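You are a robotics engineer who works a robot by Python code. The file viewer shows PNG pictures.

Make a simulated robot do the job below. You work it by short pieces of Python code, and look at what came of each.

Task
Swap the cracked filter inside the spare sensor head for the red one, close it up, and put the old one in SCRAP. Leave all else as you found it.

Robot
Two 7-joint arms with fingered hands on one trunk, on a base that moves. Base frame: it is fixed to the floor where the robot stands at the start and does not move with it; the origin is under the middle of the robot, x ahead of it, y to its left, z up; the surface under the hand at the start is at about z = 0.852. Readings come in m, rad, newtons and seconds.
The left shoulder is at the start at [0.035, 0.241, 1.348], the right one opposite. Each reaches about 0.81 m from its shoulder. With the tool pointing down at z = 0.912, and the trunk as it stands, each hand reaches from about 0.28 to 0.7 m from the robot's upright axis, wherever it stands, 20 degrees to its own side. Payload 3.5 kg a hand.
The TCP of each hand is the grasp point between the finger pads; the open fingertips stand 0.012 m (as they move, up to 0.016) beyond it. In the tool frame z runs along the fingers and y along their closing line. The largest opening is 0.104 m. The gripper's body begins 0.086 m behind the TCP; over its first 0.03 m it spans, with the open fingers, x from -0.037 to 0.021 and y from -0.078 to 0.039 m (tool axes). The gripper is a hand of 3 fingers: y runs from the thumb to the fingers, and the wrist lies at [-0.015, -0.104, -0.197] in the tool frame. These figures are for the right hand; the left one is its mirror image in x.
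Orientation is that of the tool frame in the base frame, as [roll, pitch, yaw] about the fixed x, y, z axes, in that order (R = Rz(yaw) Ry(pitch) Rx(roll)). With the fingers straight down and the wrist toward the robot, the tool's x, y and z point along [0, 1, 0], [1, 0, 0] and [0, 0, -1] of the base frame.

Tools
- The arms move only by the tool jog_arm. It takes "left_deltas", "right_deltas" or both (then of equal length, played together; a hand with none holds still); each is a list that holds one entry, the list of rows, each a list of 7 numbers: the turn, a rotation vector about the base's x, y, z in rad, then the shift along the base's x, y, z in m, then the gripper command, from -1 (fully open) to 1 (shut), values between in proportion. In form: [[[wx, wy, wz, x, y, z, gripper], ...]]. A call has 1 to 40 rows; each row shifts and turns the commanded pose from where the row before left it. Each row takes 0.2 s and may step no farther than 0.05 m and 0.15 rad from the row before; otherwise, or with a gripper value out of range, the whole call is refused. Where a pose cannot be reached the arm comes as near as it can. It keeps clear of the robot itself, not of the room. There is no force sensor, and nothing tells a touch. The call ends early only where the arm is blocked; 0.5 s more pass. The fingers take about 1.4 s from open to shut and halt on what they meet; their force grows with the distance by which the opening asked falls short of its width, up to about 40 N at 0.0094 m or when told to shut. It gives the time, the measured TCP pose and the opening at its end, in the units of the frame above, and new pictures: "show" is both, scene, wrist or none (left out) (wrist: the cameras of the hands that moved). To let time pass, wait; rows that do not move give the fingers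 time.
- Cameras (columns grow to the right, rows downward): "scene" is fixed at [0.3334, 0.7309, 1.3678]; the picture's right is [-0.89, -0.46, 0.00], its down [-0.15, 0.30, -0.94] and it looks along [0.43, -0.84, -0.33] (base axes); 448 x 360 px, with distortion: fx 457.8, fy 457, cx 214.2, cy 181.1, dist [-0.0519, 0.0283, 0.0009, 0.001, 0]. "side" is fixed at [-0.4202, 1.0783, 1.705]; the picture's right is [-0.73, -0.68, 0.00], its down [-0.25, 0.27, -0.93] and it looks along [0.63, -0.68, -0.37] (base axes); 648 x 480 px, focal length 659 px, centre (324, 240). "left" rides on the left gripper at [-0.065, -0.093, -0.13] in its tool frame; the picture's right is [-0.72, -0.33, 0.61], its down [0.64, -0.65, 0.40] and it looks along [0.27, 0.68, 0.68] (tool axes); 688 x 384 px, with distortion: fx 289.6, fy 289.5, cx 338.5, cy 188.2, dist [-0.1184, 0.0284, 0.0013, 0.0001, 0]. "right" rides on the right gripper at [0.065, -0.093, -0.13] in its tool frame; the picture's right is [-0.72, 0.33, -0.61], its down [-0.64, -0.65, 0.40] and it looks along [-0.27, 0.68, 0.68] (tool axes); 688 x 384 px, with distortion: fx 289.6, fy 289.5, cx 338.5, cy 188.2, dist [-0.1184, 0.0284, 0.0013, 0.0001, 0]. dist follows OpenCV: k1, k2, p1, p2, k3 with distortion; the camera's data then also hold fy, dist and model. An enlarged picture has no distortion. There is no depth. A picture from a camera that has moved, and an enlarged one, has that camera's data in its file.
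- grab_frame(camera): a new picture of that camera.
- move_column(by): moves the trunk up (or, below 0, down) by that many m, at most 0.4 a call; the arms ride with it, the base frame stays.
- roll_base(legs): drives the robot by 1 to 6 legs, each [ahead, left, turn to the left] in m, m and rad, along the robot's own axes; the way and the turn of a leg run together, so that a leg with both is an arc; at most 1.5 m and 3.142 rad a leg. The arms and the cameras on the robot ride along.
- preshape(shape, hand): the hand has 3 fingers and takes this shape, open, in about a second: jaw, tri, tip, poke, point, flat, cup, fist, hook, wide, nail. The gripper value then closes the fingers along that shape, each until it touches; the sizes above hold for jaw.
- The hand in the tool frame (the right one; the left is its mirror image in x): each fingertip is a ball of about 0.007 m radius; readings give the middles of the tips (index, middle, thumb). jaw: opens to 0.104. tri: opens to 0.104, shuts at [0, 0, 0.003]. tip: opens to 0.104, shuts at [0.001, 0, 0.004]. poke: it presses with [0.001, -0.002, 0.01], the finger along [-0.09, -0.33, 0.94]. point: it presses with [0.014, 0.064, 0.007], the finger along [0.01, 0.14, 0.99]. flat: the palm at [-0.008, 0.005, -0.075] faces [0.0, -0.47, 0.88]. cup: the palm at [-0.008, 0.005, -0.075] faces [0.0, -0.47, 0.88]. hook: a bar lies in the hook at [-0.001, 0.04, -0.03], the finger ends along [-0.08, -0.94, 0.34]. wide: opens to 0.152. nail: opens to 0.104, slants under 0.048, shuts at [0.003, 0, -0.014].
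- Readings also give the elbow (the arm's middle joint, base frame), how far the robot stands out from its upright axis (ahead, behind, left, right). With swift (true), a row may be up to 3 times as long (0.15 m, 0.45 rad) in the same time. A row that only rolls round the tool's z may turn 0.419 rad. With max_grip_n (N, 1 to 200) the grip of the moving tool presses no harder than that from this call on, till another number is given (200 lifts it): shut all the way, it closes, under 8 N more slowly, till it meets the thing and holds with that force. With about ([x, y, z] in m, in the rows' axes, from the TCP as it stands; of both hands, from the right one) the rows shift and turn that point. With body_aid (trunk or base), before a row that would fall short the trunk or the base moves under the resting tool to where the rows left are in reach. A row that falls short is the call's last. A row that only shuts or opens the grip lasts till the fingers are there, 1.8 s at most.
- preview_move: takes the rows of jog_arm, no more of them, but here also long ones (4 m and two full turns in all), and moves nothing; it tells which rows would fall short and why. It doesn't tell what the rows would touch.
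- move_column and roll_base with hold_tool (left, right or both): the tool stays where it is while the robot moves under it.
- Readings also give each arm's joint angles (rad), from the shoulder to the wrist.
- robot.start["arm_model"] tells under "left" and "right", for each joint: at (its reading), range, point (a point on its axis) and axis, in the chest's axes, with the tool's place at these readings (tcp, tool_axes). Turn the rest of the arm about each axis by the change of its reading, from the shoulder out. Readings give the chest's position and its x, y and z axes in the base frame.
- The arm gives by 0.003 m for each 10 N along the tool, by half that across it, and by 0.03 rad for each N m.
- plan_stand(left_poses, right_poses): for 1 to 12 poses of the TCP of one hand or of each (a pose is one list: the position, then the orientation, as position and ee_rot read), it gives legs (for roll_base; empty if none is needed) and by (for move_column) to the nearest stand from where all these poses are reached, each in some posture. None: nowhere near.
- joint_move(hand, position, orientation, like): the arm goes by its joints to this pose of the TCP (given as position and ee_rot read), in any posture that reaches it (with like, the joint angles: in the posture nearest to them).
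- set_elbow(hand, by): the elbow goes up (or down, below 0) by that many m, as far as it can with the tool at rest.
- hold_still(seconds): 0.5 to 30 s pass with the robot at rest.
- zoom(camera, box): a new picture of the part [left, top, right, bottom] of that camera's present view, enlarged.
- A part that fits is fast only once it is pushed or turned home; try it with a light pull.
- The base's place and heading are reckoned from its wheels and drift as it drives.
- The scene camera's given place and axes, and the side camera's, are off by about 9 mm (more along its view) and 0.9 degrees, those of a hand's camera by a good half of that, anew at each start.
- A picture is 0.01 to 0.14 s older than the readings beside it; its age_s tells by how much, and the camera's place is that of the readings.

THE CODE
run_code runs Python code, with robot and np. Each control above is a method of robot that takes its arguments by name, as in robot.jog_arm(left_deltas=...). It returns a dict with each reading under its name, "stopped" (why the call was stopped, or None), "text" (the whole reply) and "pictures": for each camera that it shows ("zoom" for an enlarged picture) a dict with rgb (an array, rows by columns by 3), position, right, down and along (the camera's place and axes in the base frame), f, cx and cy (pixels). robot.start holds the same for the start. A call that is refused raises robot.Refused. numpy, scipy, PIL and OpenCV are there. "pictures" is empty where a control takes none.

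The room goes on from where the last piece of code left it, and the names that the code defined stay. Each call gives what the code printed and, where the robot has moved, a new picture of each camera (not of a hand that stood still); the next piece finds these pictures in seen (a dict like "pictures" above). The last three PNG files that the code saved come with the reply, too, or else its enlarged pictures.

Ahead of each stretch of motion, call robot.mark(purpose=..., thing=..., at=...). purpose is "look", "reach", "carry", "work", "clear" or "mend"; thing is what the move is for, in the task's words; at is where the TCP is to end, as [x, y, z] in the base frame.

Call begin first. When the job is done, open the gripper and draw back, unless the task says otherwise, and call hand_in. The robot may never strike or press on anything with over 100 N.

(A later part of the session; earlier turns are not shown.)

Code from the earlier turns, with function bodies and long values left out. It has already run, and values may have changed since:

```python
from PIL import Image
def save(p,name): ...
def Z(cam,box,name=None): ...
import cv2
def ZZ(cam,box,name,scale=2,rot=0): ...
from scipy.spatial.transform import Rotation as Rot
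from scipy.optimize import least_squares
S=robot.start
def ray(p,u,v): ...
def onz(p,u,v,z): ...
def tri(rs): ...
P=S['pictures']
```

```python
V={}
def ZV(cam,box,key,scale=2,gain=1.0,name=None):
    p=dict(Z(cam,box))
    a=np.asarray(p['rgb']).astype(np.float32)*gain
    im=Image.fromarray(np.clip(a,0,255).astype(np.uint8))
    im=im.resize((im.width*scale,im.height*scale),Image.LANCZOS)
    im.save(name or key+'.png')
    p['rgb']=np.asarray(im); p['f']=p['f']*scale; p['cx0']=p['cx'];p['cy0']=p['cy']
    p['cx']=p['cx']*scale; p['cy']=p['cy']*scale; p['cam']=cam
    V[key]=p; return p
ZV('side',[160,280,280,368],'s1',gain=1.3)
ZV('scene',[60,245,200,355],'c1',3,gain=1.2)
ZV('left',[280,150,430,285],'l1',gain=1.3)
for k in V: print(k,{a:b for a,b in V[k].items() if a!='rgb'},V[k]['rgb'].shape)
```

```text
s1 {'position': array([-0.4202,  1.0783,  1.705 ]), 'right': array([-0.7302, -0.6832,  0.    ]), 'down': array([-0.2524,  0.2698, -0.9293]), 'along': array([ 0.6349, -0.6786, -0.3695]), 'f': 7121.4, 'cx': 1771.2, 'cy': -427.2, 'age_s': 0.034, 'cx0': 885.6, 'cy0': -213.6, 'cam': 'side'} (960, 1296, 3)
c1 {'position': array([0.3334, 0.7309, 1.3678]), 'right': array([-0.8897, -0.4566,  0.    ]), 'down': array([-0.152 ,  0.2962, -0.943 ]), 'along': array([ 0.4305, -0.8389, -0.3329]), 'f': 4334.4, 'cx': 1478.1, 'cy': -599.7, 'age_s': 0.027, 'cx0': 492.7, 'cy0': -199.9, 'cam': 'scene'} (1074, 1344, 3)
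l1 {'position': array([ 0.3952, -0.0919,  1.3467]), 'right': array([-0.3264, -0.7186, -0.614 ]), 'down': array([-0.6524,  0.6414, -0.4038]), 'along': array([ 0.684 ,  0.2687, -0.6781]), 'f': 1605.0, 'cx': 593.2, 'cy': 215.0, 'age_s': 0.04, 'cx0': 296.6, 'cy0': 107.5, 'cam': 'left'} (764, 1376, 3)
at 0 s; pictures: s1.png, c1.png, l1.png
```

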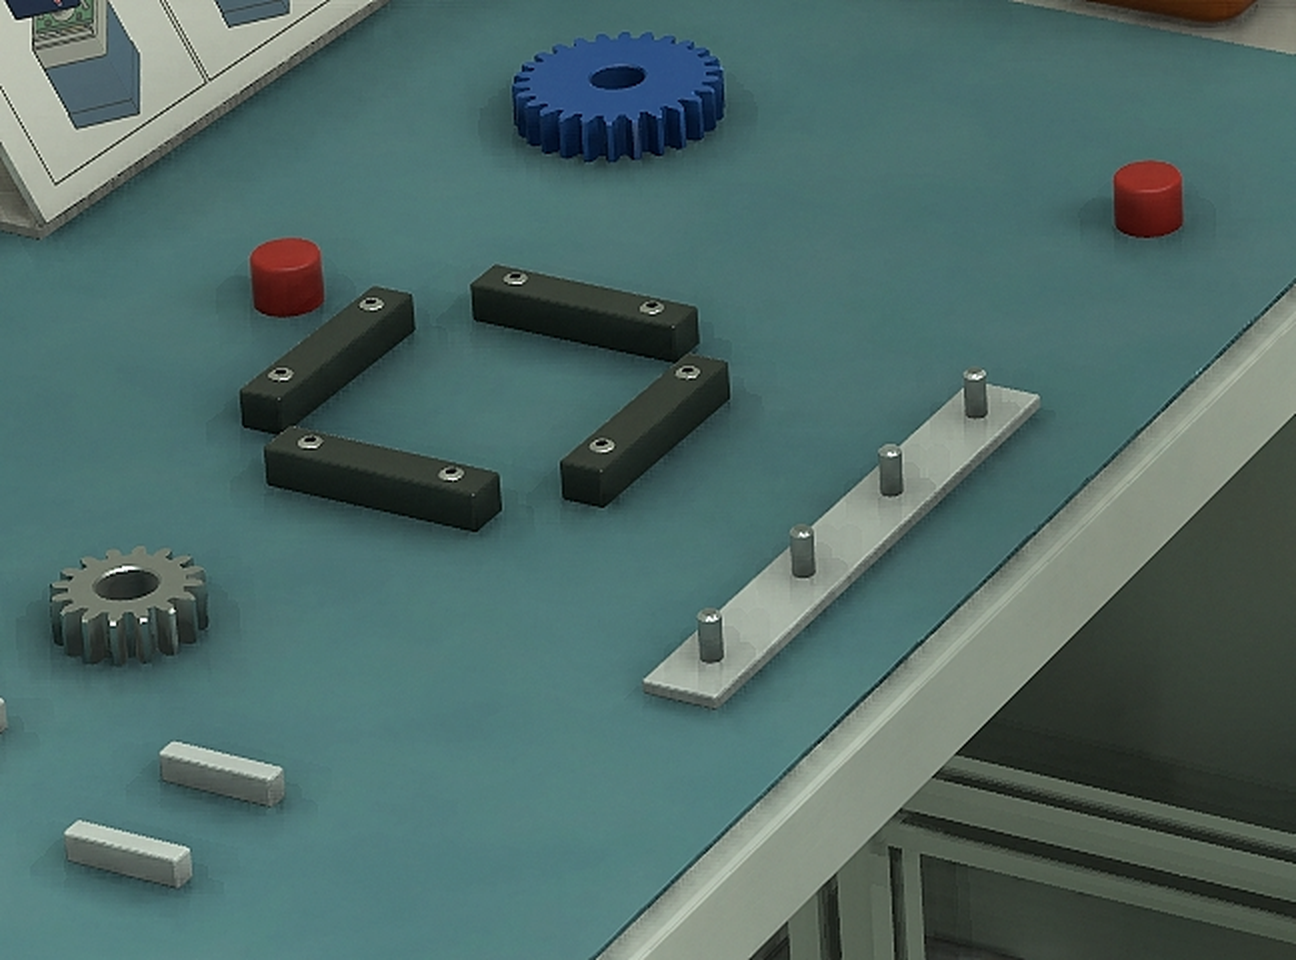

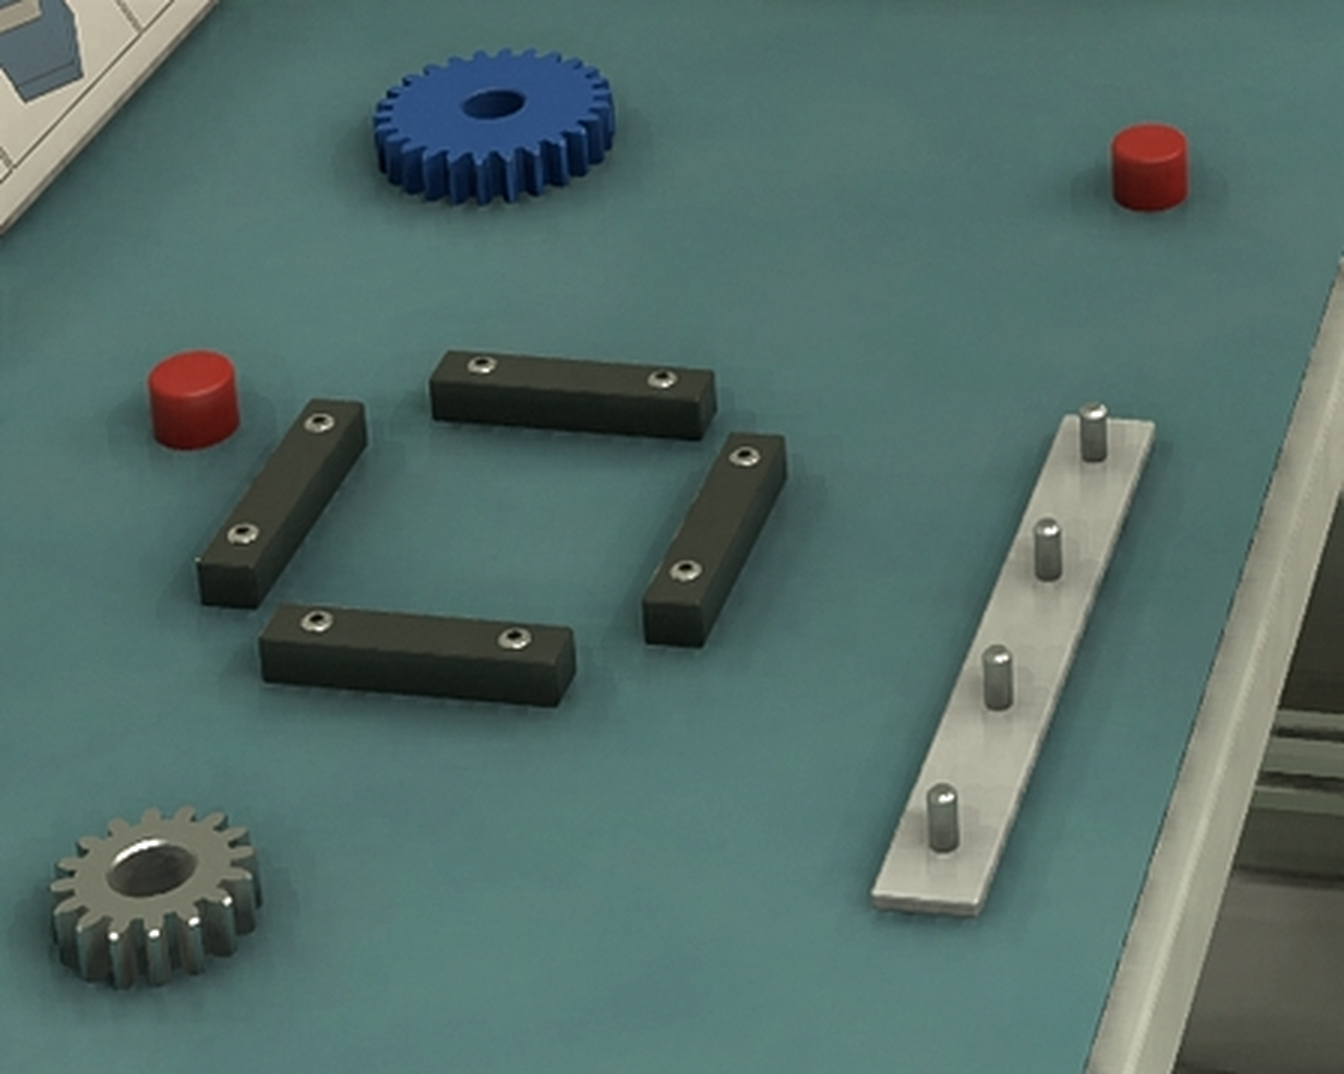

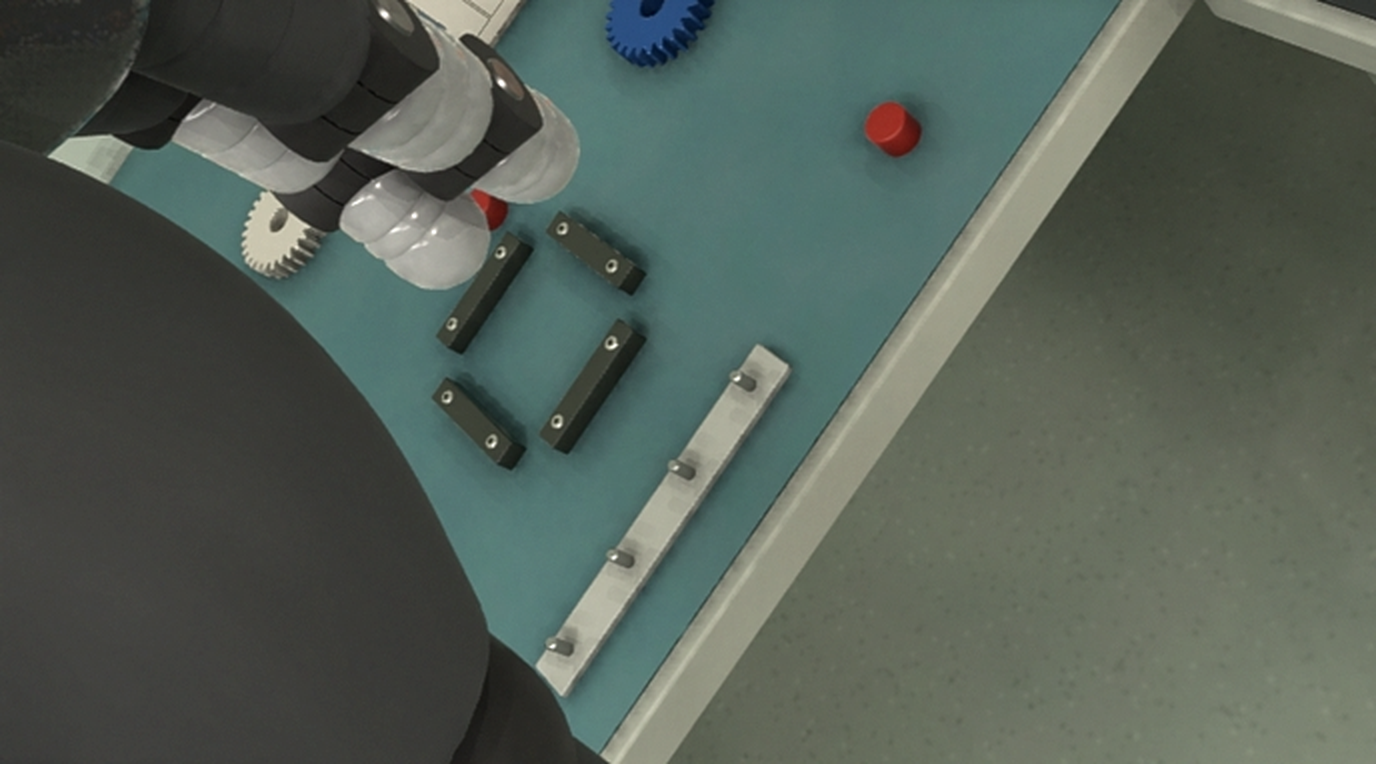

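```python
ZV('scene',[215,120,345,255],'c2',3,gain=1.2)
ZV('right',[240,10,500,155],'r1',gain=1.3)
ZV('left',[430,10,688,200],'l2',gain=1.3);
```

```text
at 0 s; pictures: c2.png, r1.png, l2.png
```

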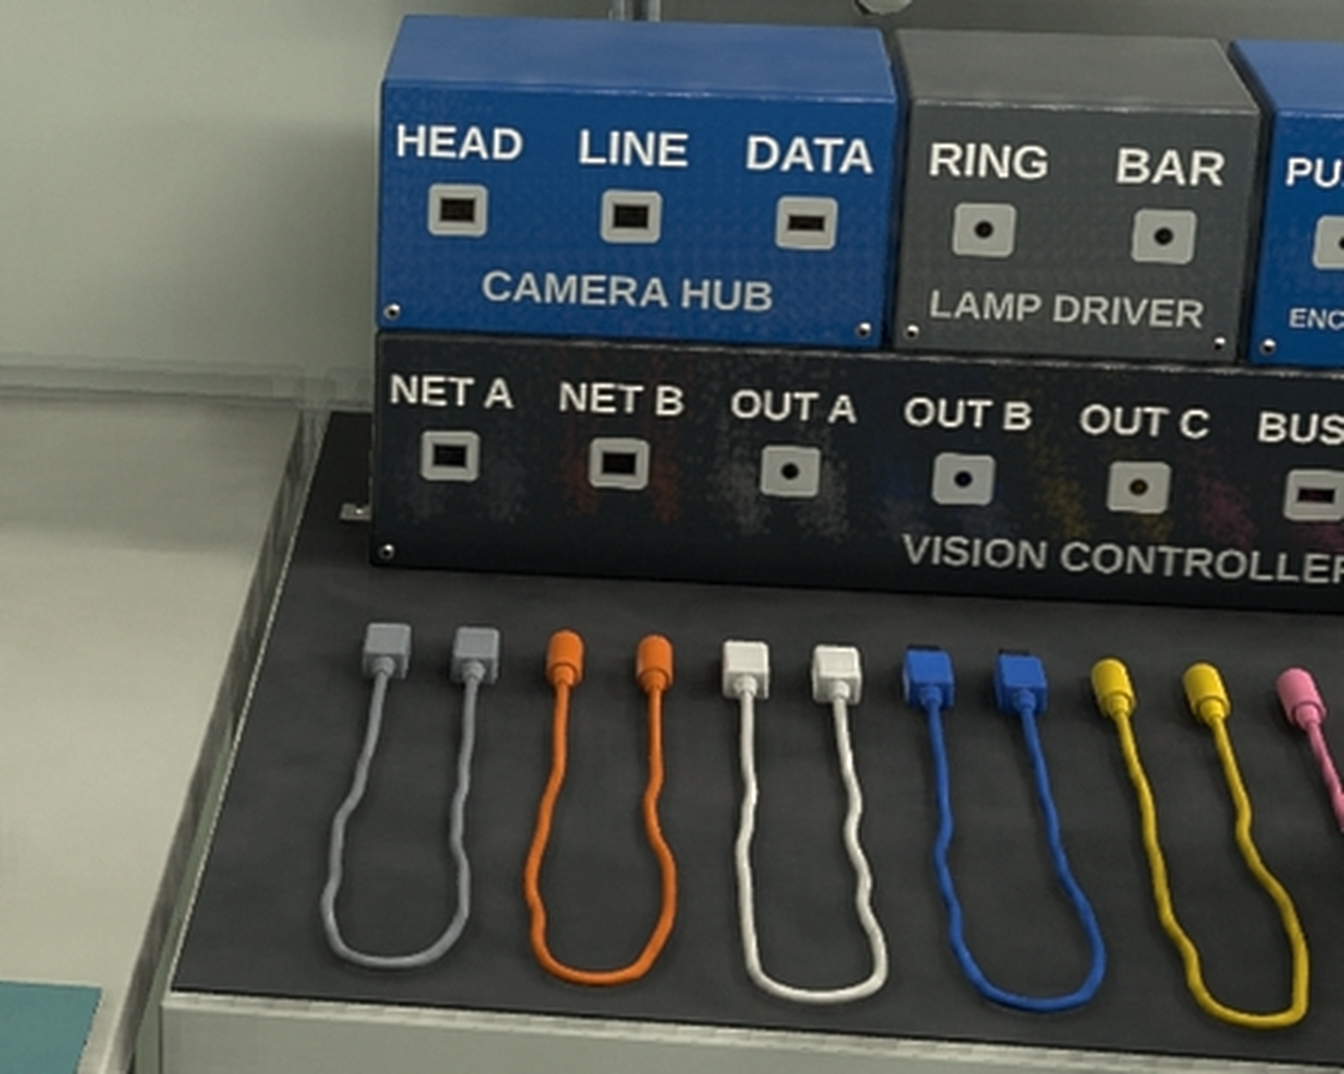

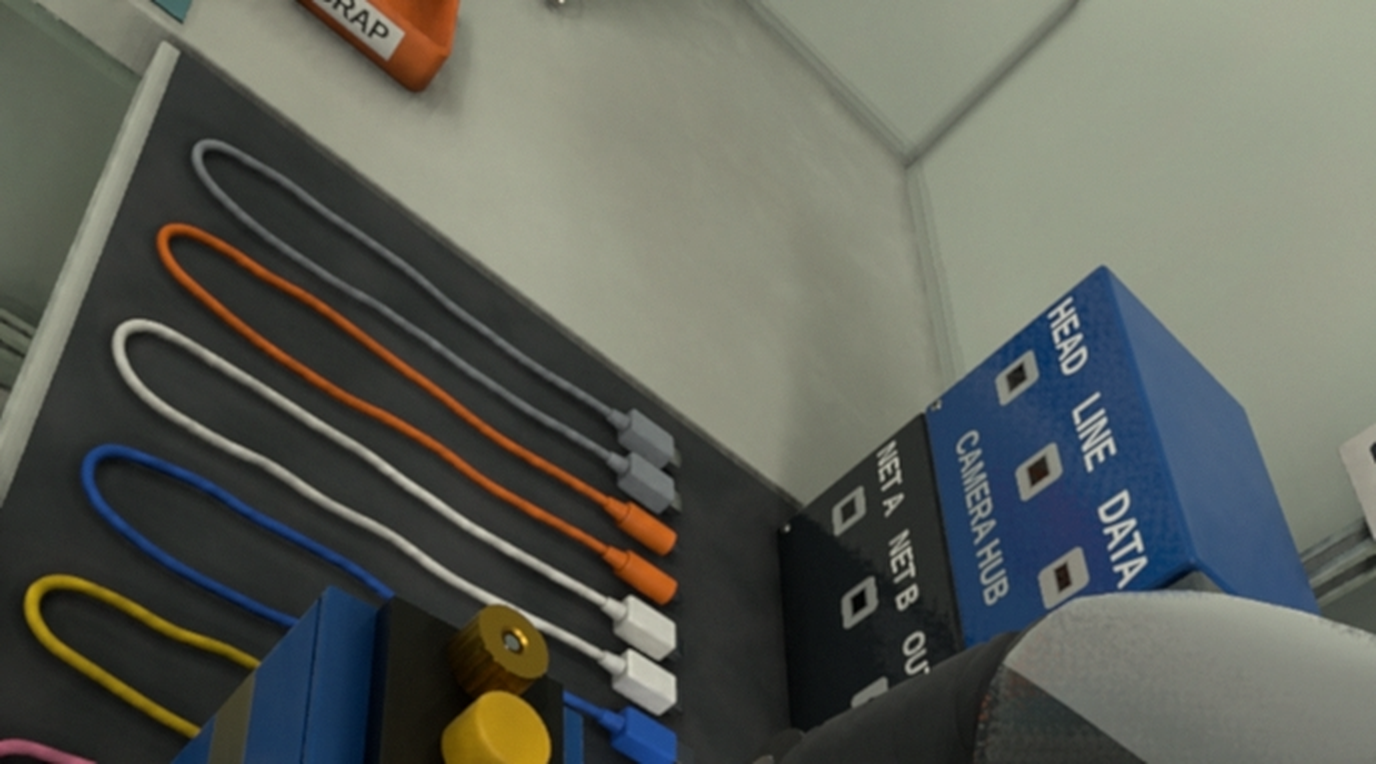

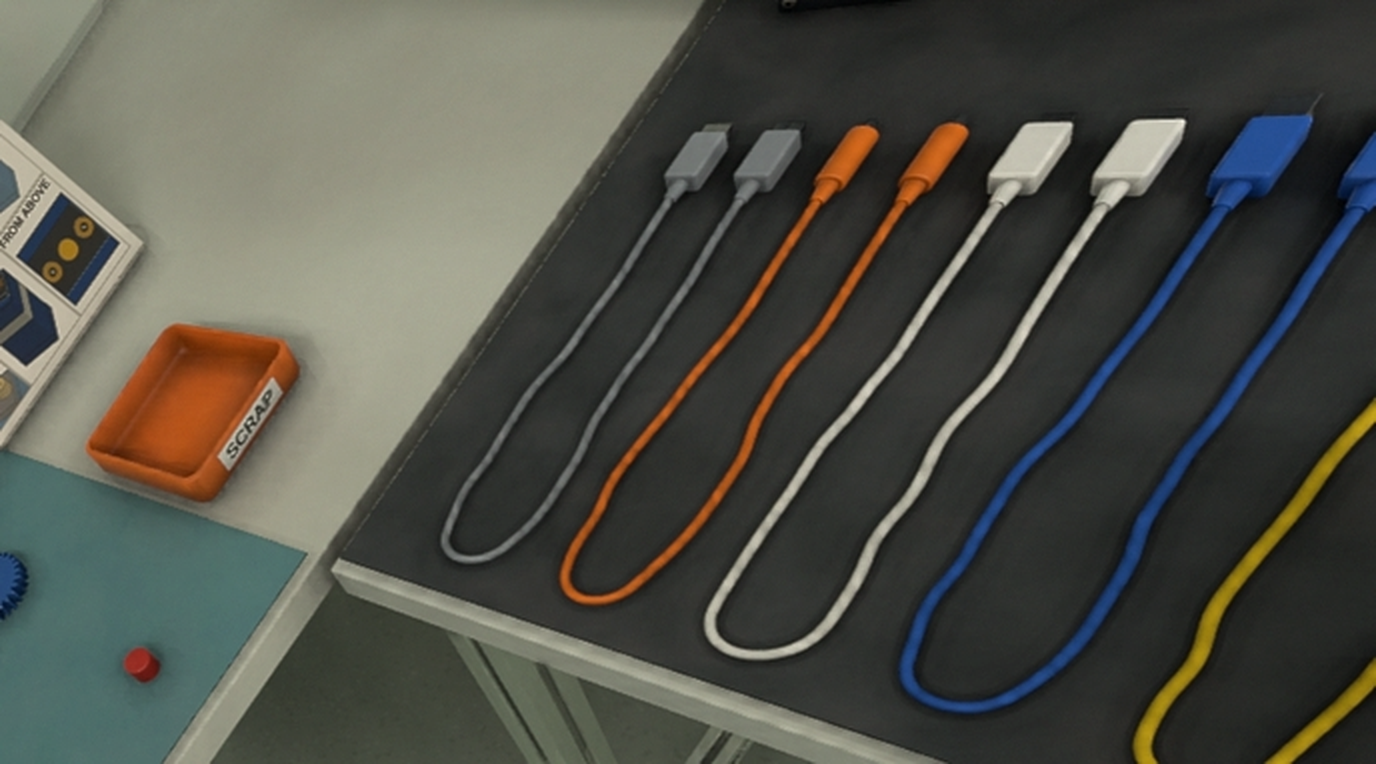

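```python
ZV('scene',[355,172,448,247],'c3',3,gain=1.2)
ZV('right',[215,110,430,240],'r2',gain=1.4)
ZV('side',[290,220,470,320],'s2',gain=1.4);
```

```text
at 0 s; pictures: c3.png, r2.png, s2.png
```

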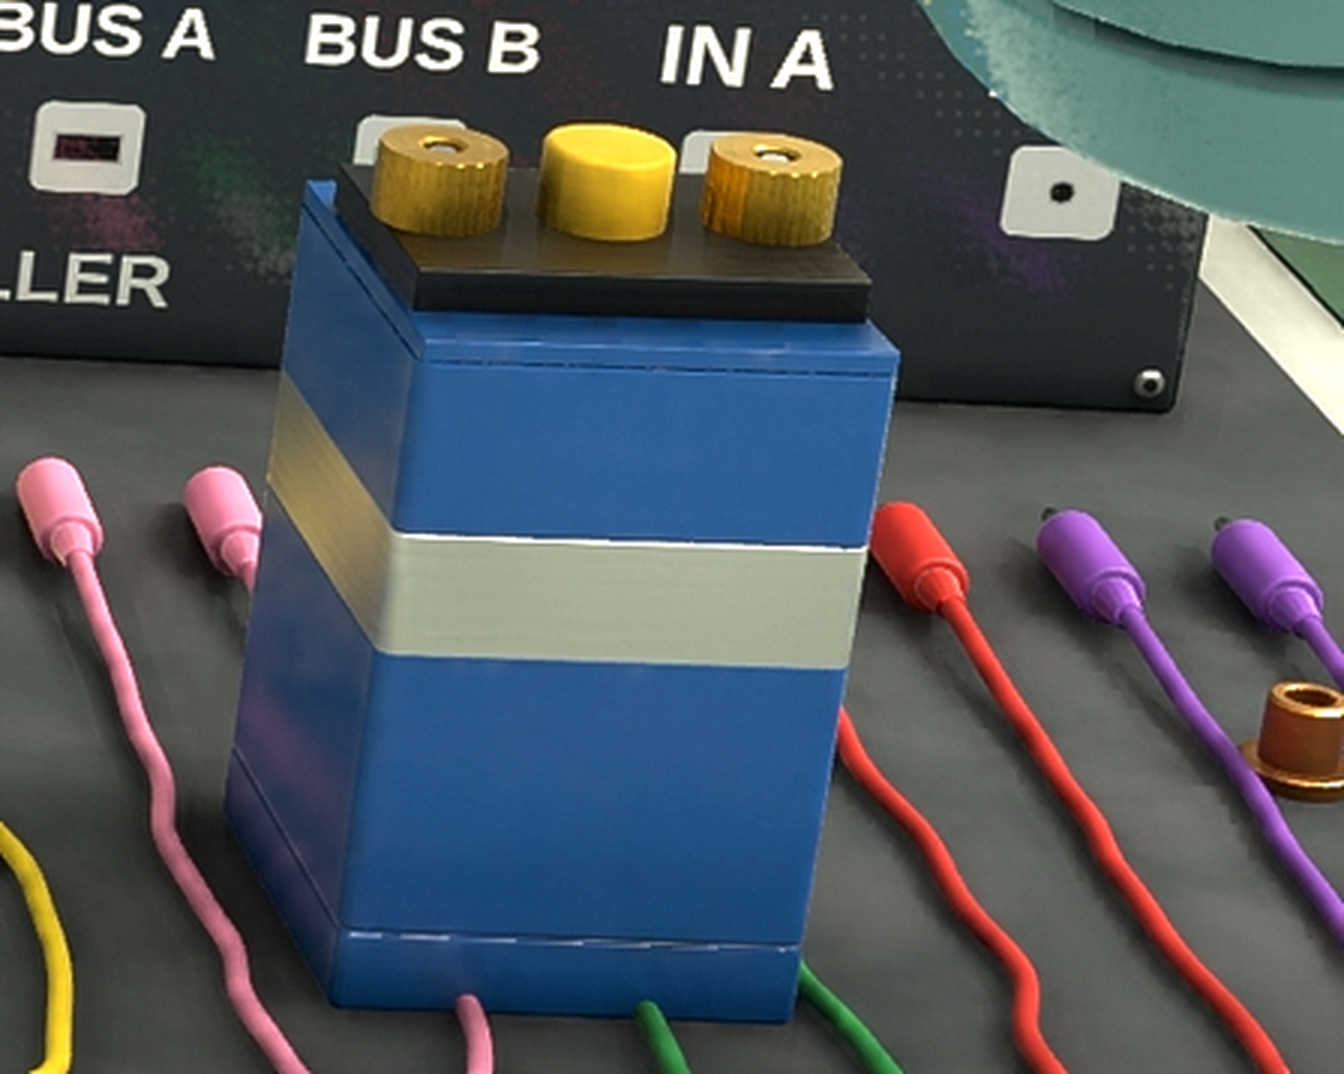

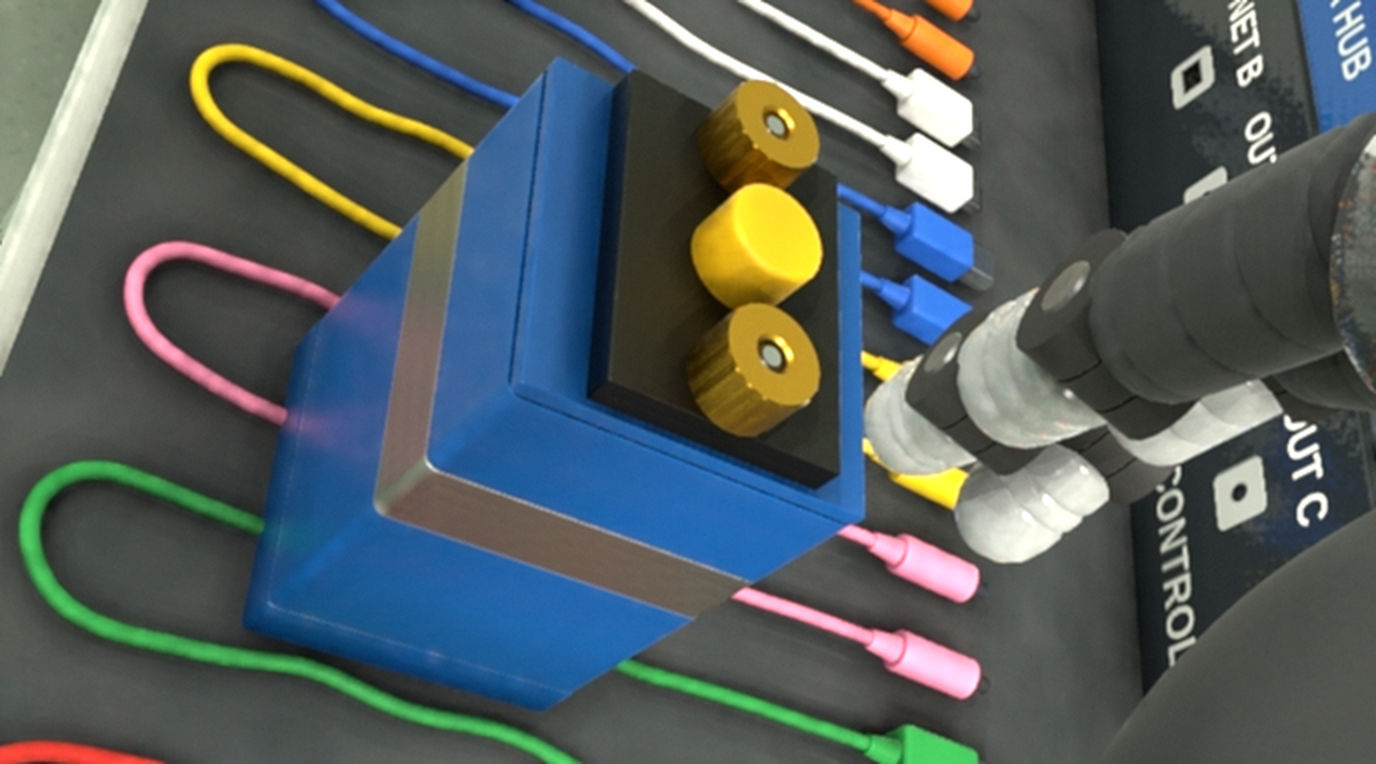

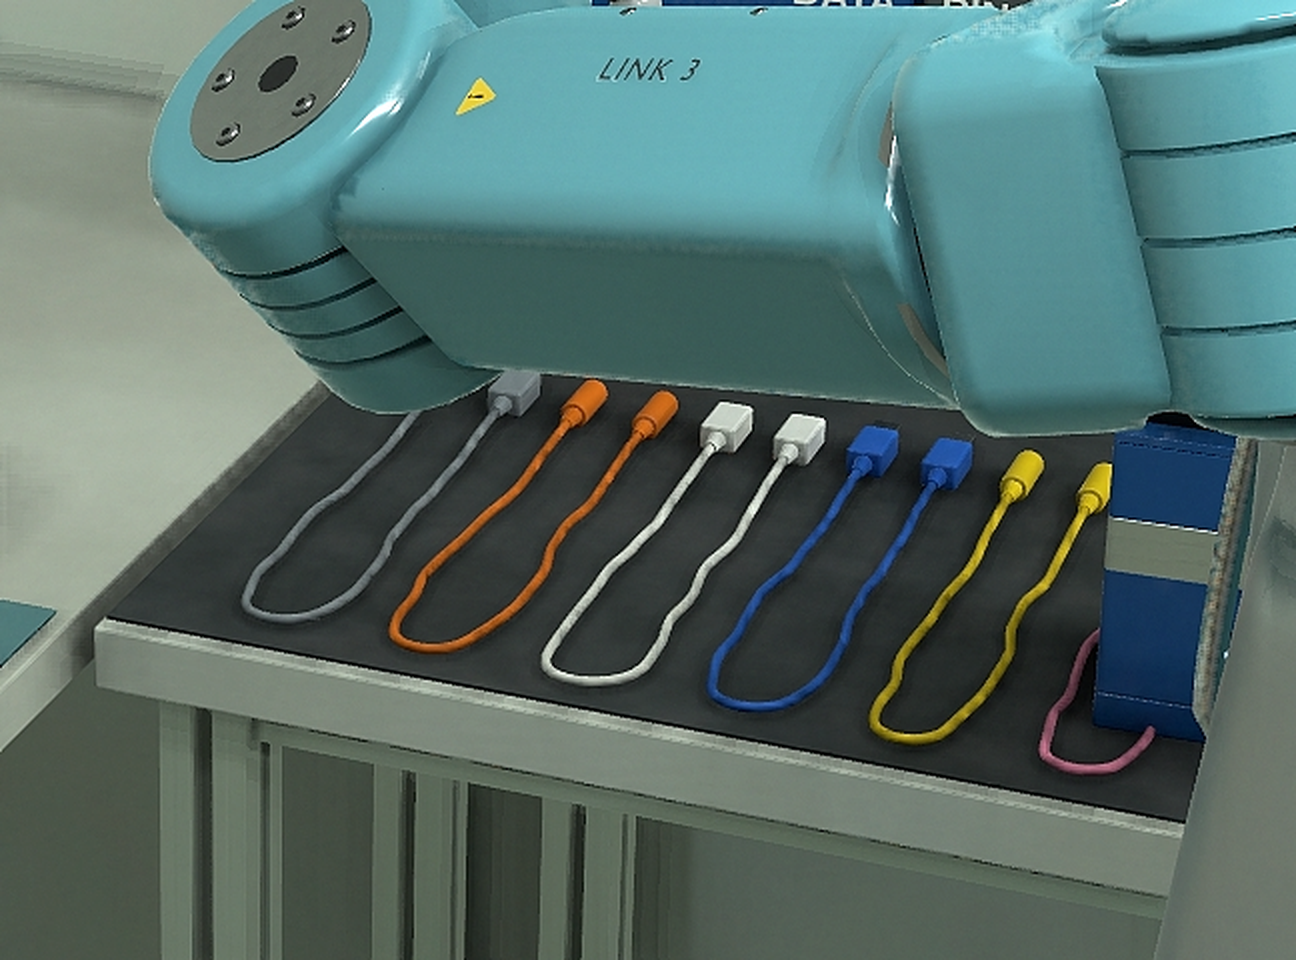

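```python
def Rm(rpy): return Rot.from_euler('xyz',rpy).as_matrix()
def camR(p): 
    M=np.array([p['right'],p['down'],p['along']]).T
    u,s,vt=np.linalg.svd(M); return u@vt
def proj(p,X,c=None):
    R=camR(p); o=np.array(p['position'])
    if c is not None:
        o=o+R@c[3:6]; R=R@Rot.from_rotvec(c[:3]).as_matrix()
    x=(np.atleast_2d(X)-o)@R
    a=x[:,0]/x[:,2]; b=x[:,1]/x[:,2]
    if 'dist' in p:
        k1,k2,p1,p2,k3=p['dist']; r2=a*a+b*b; k=1+k1*r2+k2*r2*r2
        a,b=a*k+2*p1*a*b+p2*(r2+2*a*a), b*k+p1*(r2+2*b*b)+2*p2*a*b
    return np.stack([a*p['f']+p['cx'],b*p.get('fy',p['f'])+p['cy']],1).squeeze()
for h,k in (('right','r2'),('left','l1')):
    tips=np.array(S[h+'_fingertips'])@Rm(S[h+'_ee_rot']).T+np.array(S[h+'_position'])
    print(h,proj(V[k],tips),proj(P[h],tips))
ZV('right',[270,315,350,380],'r3',gain=1.4)
ZV('left',[350,320,430,382],'l3',gain=1.4)
ZV('right',[340,160,410,215],'r4',gain=1.4)
for h,k in (('right','r3'),('left','l3'),('right','r4')):
    tips=np.array(S[h+'_fingertips'])@Rm(S[h+'_ee_rot']).T+np.array(S[h+'_position'])
    print(k,proj(V[k],tips), [0.007*V[k]['f']/((t-V[k]['position'])@V[k]['along']) for t in tips])
```

```text
right [[ 877.7954  407.5141]
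 [ 961.9428  490.7945]
 [ 498.9448 1371.3015]] [[354.7695 178.7776]
 [369.4679 193.3413]
 [290.2133 342.0032]]
left [[ 501.0489  155.3285]
 [ 419.4019  232.1183]
 [ 874.0486 1106.4815]] [[321.8838 177.4457]
 [307.1845 191.2879]
 [387.3908 343.434 ]]
r3 [[ 1173.1482 -1451.8759]
 [ 1326.9267 -1299.6819]
 [  480.8025   309.4363]] [np.float64(101.21449029277198), np.float64(98.43482189215808), np.float64(161.61426163909383)]
l3 [[  -76.8066 -1565.4548]
 [ -235.0543 -1416.6214]
 [  646.1389   278.0633]] [np.float64(104.99148996970742), np.float64(101.59425358960402), np.float64(168.96278291703118)]
r4 [[ 405.4231  262.5906]
 [ 608.1316  463.2104]
 [-507.2165 2584.3255]] [np.float64(133.41940517722216), np.float64(129.75528847291355), np.float64(213.03746720131127)]
at 0 s; pictures: r3.png, l3.png, r4.png
```

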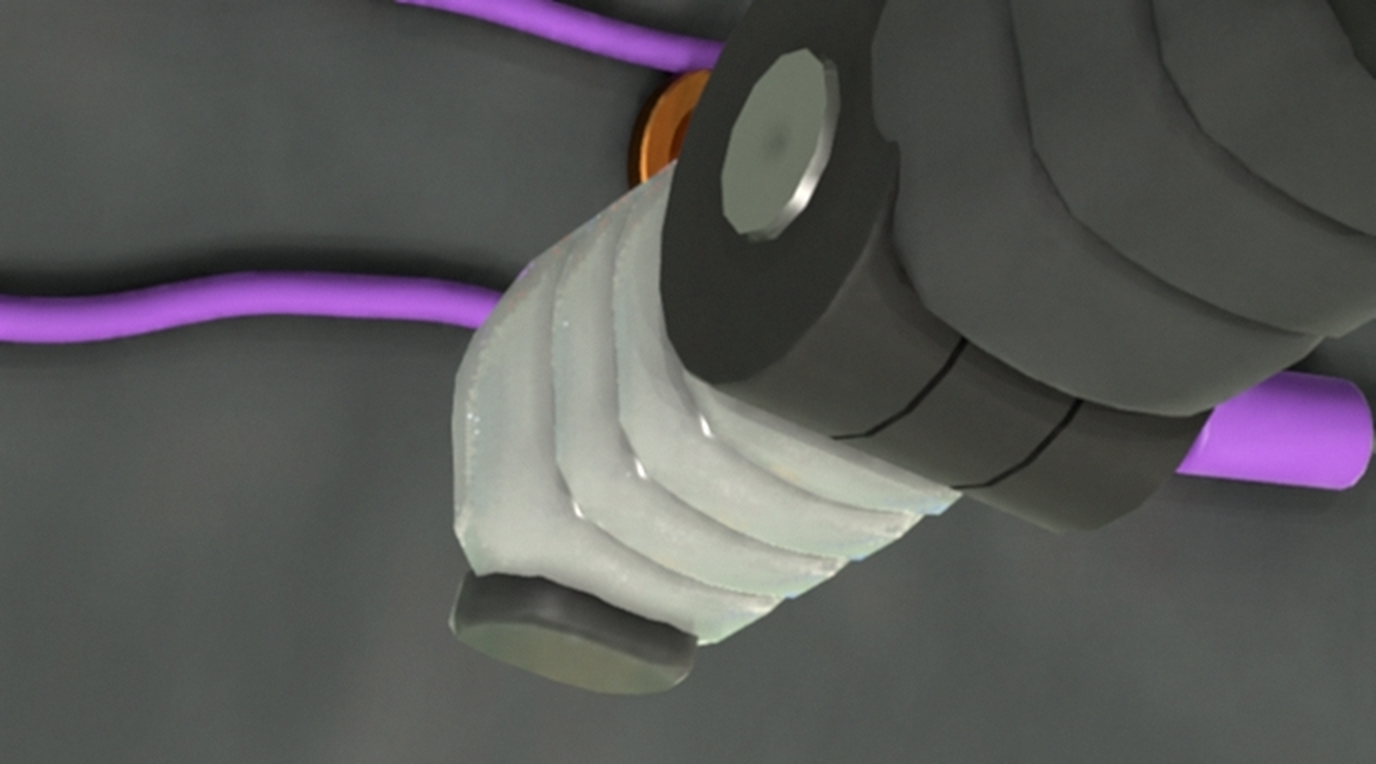

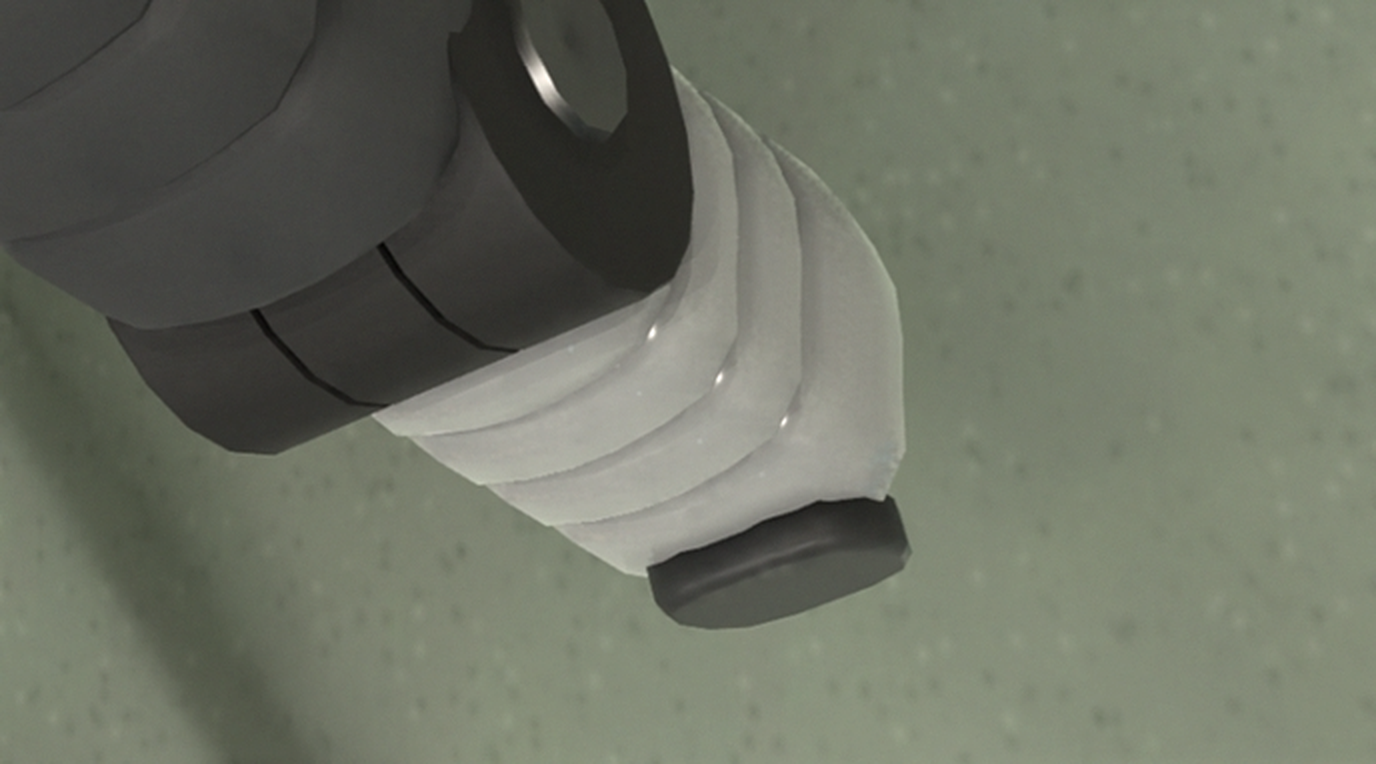

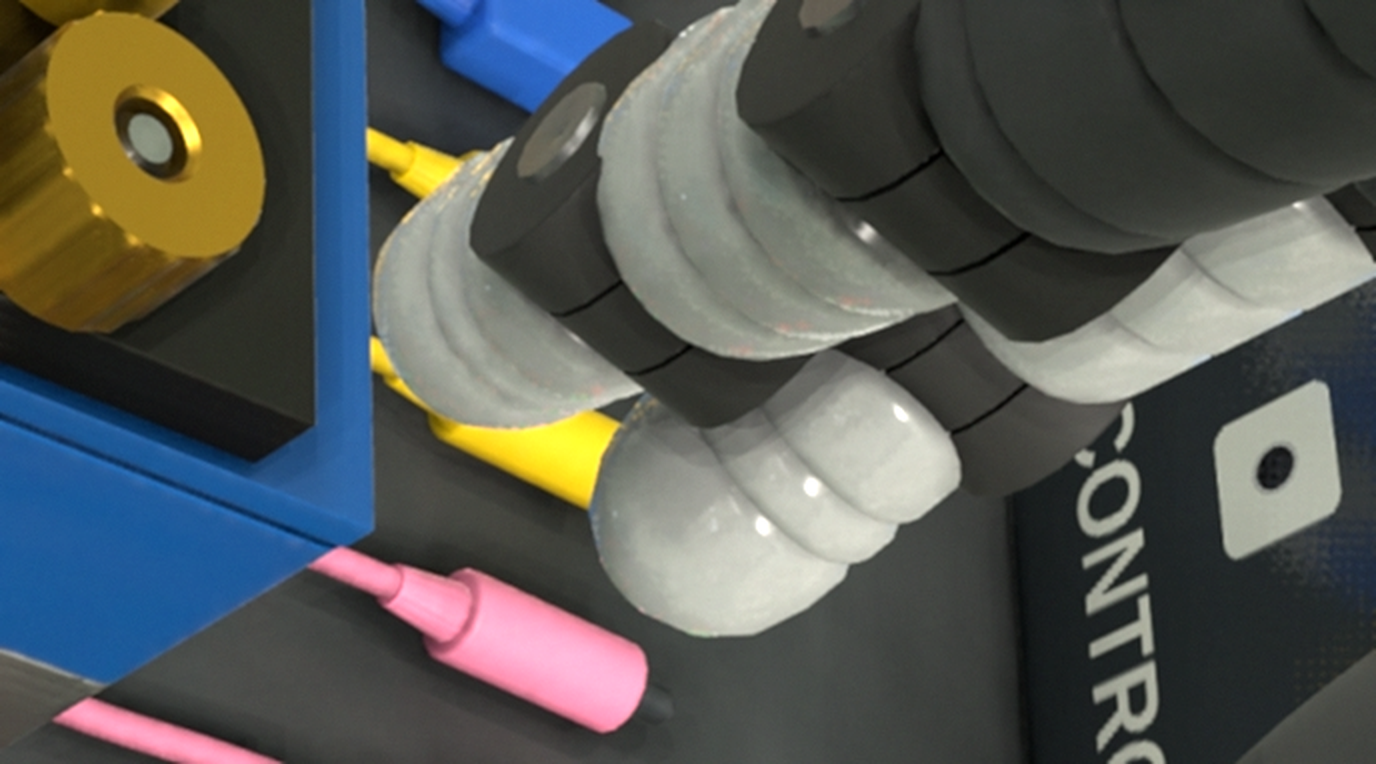

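```python
OBS=[]  # (name, view, u, v, sigma_px)
def add(view,sig,**pts):
    for n,(u,v) in pts.items(): OBS.append((n,view,u,v,sig))
add('s1',2,nR1=(515,277),nR2=(652,306),nF1=(688,371),nF2=(602,444),nL2=(451,472),nL1=(310,441),nB2=(281,373),nB1=(371,302),pg1=(975,372),pg2=(889,448),pg3=(802,529),pg4=(709,613),rc1=(1148,176),bg=(617,76),sg=(126,582),rc2=(286,254))
add('c1',2,nR1=(482,363),nR2=(662,377),nF1=(744,455),nF2=(685,569),nL2=(514,637),nL1=(317,620),nB2=(242,532),nB1=(319,421),pg1=(1093,408),pg2=(1047,524),pg3=(997,651),pg4=(942,790),rc1=(1149,143),bg=(493,103),sg=(152,867),rc2=(191,372))
add('l1',1.5,nR1=(562,229),nR2=(611,266),nF1=(611,343),nF2=(557,421),nL2=(491,441),nL1=(446,397),nB2=(451,324),nB1=(500,252),pg1=(734,376),pg2=(673,465),pg3=(611,556),pg4=(550,644),rc1=(885,122))
add('c2',2,HEAD=(457,209),LINE=(630,216),DATA=(806,222),NETA=(449,455),NETB=(618,463),OUTC=(1138,487),mat=(101,988),rmat=(173,991),hubc=(384,81))
add('c2',4,o1=(564,684),o2=(655,689),w1=(747,694),w2=(839,698),g1=(384,675),g2=(473,680))
add('r1',2,HEAD=(1016,377),LINE=(1038,472),DATA=(1063,578),NETA=(849,509),NETB=(859,602),rmat=(181,50),hubc=(1104,265))
add('r1',3,o1=(606,503),o2=(606,550),w1=(605,602),w2=(602,656),g1=(611,415),g2=(611,457))
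add('r2',2,OUTC=(1239,492),NETB=(1191,77))
add('l2',2,mat=(307,552),rmat=(337,558))
add('l2',3,o1=(815,203),o2=(902,203),w1=(997,204),w2=(1102,205),g1=(670,199),g2=(740,201))
add('s2',2,mat=(57,609),rmat=(106,617))
add('s2',4,o1=(567,424),o2=(638,437),w1=(712,448),w2=(786,460),g2=(497,413))
# head: A = left nut (toward bench), B = other nut
add('c3',3,nutA=(442,146),nutB=(775,155),cap=(609,146),pFA=(417,271),pFB=(872,281),pBA=(341,164),cFA=(424,355),cFB=(900,353),cBA=(305,181))
add('r2',2,nutA=(779,124),nutB=(776,353),cap=(776,240),pFA=(631,70),pFB=(606,381),pBA=(837,176),pBB=(838,472),cFA=(556,58),cFB=(521,385),cBA=(861,211),cBB=(864,515))
KN={}
def tipsW(r,h): return np.array(r[h+'_fingertips'])@Rm(r[h+'_ee_rot']).T+np.array(r[h+'_position'])
t=tipsW(S,'right'); KN['Ri'],KN['Rm'],KN['Rt']=t
t=tipsW(S,'left'); KN['Li'],KN['Lm'],KN['Lt']=t
add('r4',20,Ri=(505,300),Rm=(722,510)); add('r3',50,Rt=(615,440))
add('l1',8,Li=(530,155),Lm=(437,240)); add('l3',50,Lt=(740,370))
CAMS=['scene','side','left','right']
def BA(OBS,KN,extra=None):
    names=sorted({o[0] for o in OBS if o[0] not in KN and sum(1 for q in OBS if q[0]==o[0])>1})
    X0=[tri([ray(V[o[1]],o[2],o[3]) for o in OBS if o[0]==n])[0] for n in names]
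    ob=[o for o in OBS if o[0] in names or o[0] in KN]
    def un(x): return {c:x[6*i:6*i+6] for i,c in enumerate(CAMS)},dict(zip(names,x[24:].reshape(-1,3)))
    def f(x):
        C,X=un(x); X.update(KN); r=[]
        for n,vw,u,v,s in ob: r+=list((proj(V[vw],X[n],C[V[vw]['cam']])-(u,v))/s)
        for c in CAMS:
            k=1 if c in('scene','side') else .6
            r+=list(C[c][:3]/(0.009*k))+list(C[c][3:]/(np.array([.005,.005,.009])*k))
        if extra: r+=extra(X)
        return np.array(r)
    s=least_squares(f,np.r_[np.zeros(24),np.ravel(X0)],loss='soft_l1',x_scale='jac')
    C,X=un(s.x); res=f(s.x)
    return C,X,[(o[0],o[1],res[2*i:2*i+2].round(1)) for i,o in enumerate(ob) if np.abs(res[2*i:2*i+2]).max()>2]
def ex(X):
    r=[]
    ns=['nR1','nR2','nF1','nF2','nL1','nL2','nB1','nB2']; m=np.mean([X[n][2] for n in ns]); r+=[(X[n][2]-m)/.0002 for n in ns]
    ns=['pg1','pg2','pg3','pg4']; m=np.mean([X[n][2] for n in ns]); r+=[(X[n][2]-m)/.0003 for n in ns]
    ns=['pFA','pFB','pBA']; m=np.mean([X[n][2] for n in ns]); r+=[(X[n][2]-m)/.0003 for n in ns]
    ns=['o1','o2','w1','w2','g1','g2']; m=np.mean([X[n][2] for n in ns]); r+=[(X[n][2]-m)/.001 for n in ns]
    r+=[(X['NETA'][2]-X['OUTC'][2])/.0003,(X['HEAD'][2]-X['DATA'][2])/.0003,(X['rmat'][2]-.852)/.002]
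    return r
C,X,bad=BA(OBS,KN,ex)
for c in C: print(c,C[c])
for n in X: print(n,X[n])
print(bad)
```

```text
scene [-0.0055 -0.0064 -0.0054 -0.0014 -0.0028 -0.0018]
side [-0.0065  0.0061 -0.0007  0.0009  0.0021 -0.0006]
left [-0.0014 -0.0028  0.0005 -0.0026 -0.0007  0.0066]
right [ 0.0017 -0.0002  0.0041 -0.0052 -0.002   0.0029]
DATA [ 0.7254 -0.5523  1.0037]
HEAD [ 0.8486 -0.5066  1.0037]
LINE [ 0.7873 -0.5298  1.0034]
NETA [ 0.8487 -0.5066  0.9047]
NETB [ 0.7872 -0.5296  0.9041]
OUTC [ 0.602  -0.5971  0.9047]
bg [0.9637 0.0311 0.8649]
cBA [ 0.4704 -0.4079  0.9778]
cFA [ 0.4402 -0.3381  0.9758]
cFB [ 0.3696 -0.3691  0.977 ]
cap [ 0.4198 -0.3893  0.9976]
g1 [ 0.822  -0.3879  0.8607]
g2 [ 0.7914 -0.399   0.8606]
hubc [ 0.8768 -0.4985  1.0524]
mat [ 0.8047 -0.1384  0.8529]
nB1 [0.9084 0.1534 0.8643]
nB2 [0.8946 0.1911 0.8643]
nF1 [0.8223 0.1223 0.8643]
nF2 [0.8088 0.1598 0.8643]
nL1 [0.8615 0.2066 0.8643]
nL2 [0.8243 0.193  0.8643]
nR1 [0.8927 0.1204 0.8643]
nR2 [0.8553 0.1068 0.8643]
nutA [ 0.4455 -0.3777  0.9979]
nutB [ 0.395  -0.3993  0.9984]
o1 [ 0.7604 -0.4094  0.8607]
o2 [ 0.7299 -0.4212  0.8608]
pBA [ 0.4636 -0.3971  0.9851]
pFA [ 0.4435 -0.3502  0.9848]
pFB [ 0.3759 -0.3794  0.985 ]
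pg1 [0.7645 0.0796 0.8687]
pg2 [0.7505 0.1188 0.8686]
pg3 [0.7359 0.1584 0.8687]
pg4 [0.7219 0.1976 0.8687]
rc1 [ 0.8147 -0.0237  0.8663]
rc2 [0.9439 0.153  0.8651]
rmat [ 0.7854 -0.1477  0.8525]
sg [0.8365 0.2771 0.8651]
w1 [ 0.6991 -0.4329  0.8608]
w2 [ 0.6683 -0.444   0.8608]
[('cFA', 'c3', array([-0.5, -2.4]))]
at 0 s; pictures: none, as the robot has not moved
```

```python
def cp(key):
    p=dict(V[key]); c=C[p['cam']]; R=camR(p); p['position']=np.array(p['position'])+R@c[3:6]; R=R@Rot.from_rotvec(c[:3]).as_matrix()
    p['right'],p['down'],p['along']=R.T; return p
a_=np.array([np.cos(np.radians(20)),np.sin(np.radians(20)),0]); b_=np.array([-a_[1],a_[0],0]); ez=np.array([0,0,1.])
def AB(p): return np.array([p@a_,p@b_,p[2]])
p=cp('c1')
for n,uv in dict(R1=(429,381),R2=(700,401),R3=(716,370),R4=(446,350),F1=(731,433),F2=(786,435),F3=(702,605),F4=(643,601),L1=(259,639),L2=(558,662),L3=(575,628),L4=(280,603),B1=(312,400),B2=(365,402),B3=(256,570),B4=(197,565)).items():
    print(n,AB(onz(p,*uv,0.8628)))
p=cp('c3')
for n,uv in dict(bl=(333,1006),br=(793,1022),bb=(224,812)).items(): print(n,onz(p,*uv,0.852))
ZV('scene',[290,10,410,130],'c4',3,gain=1.4);
```

```text
R1 [ 0.8897 -0.1863  0.8628]
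R2 [ 0.8304 -0.1868  0.8628]
R3 [ 0.8306 -0.1988  0.8628]
R4 [ 0.8904 -0.1984  0.8628]
F1 [ 0.8204 -0.1761  0.8628]
F2 [ 0.8089 -0.1769  0.8628]
F3 [ 0.8085 -0.1174  0.8628]
F4 [ 0.8203 -0.1171  0.8628]
L1 [ 0.8898 -0.0951  0.8628]
L2 [ 0.8303 -0.096   0.8628]
L3 [ 0.8306 -0.1068  0.8628]
L4 [ 0.8903 -0.1068  0.8628]
B1 [ 0.9115 -0.176   0.8628]
B2 [ 0.9002 -0.1768  0.8628]
B3 [ 0.8993 -0.1165  0.8628]
B4 [ 0.9115 -0.1165  0.8628]
bl [ 0.4403 -0.3425  0.852 ]
br [ 0.3692 -0.3734  0.852 ]
bb [ 0.4705 -0.4132  0.852 ]
at 0 s; pictures: c4.png
```

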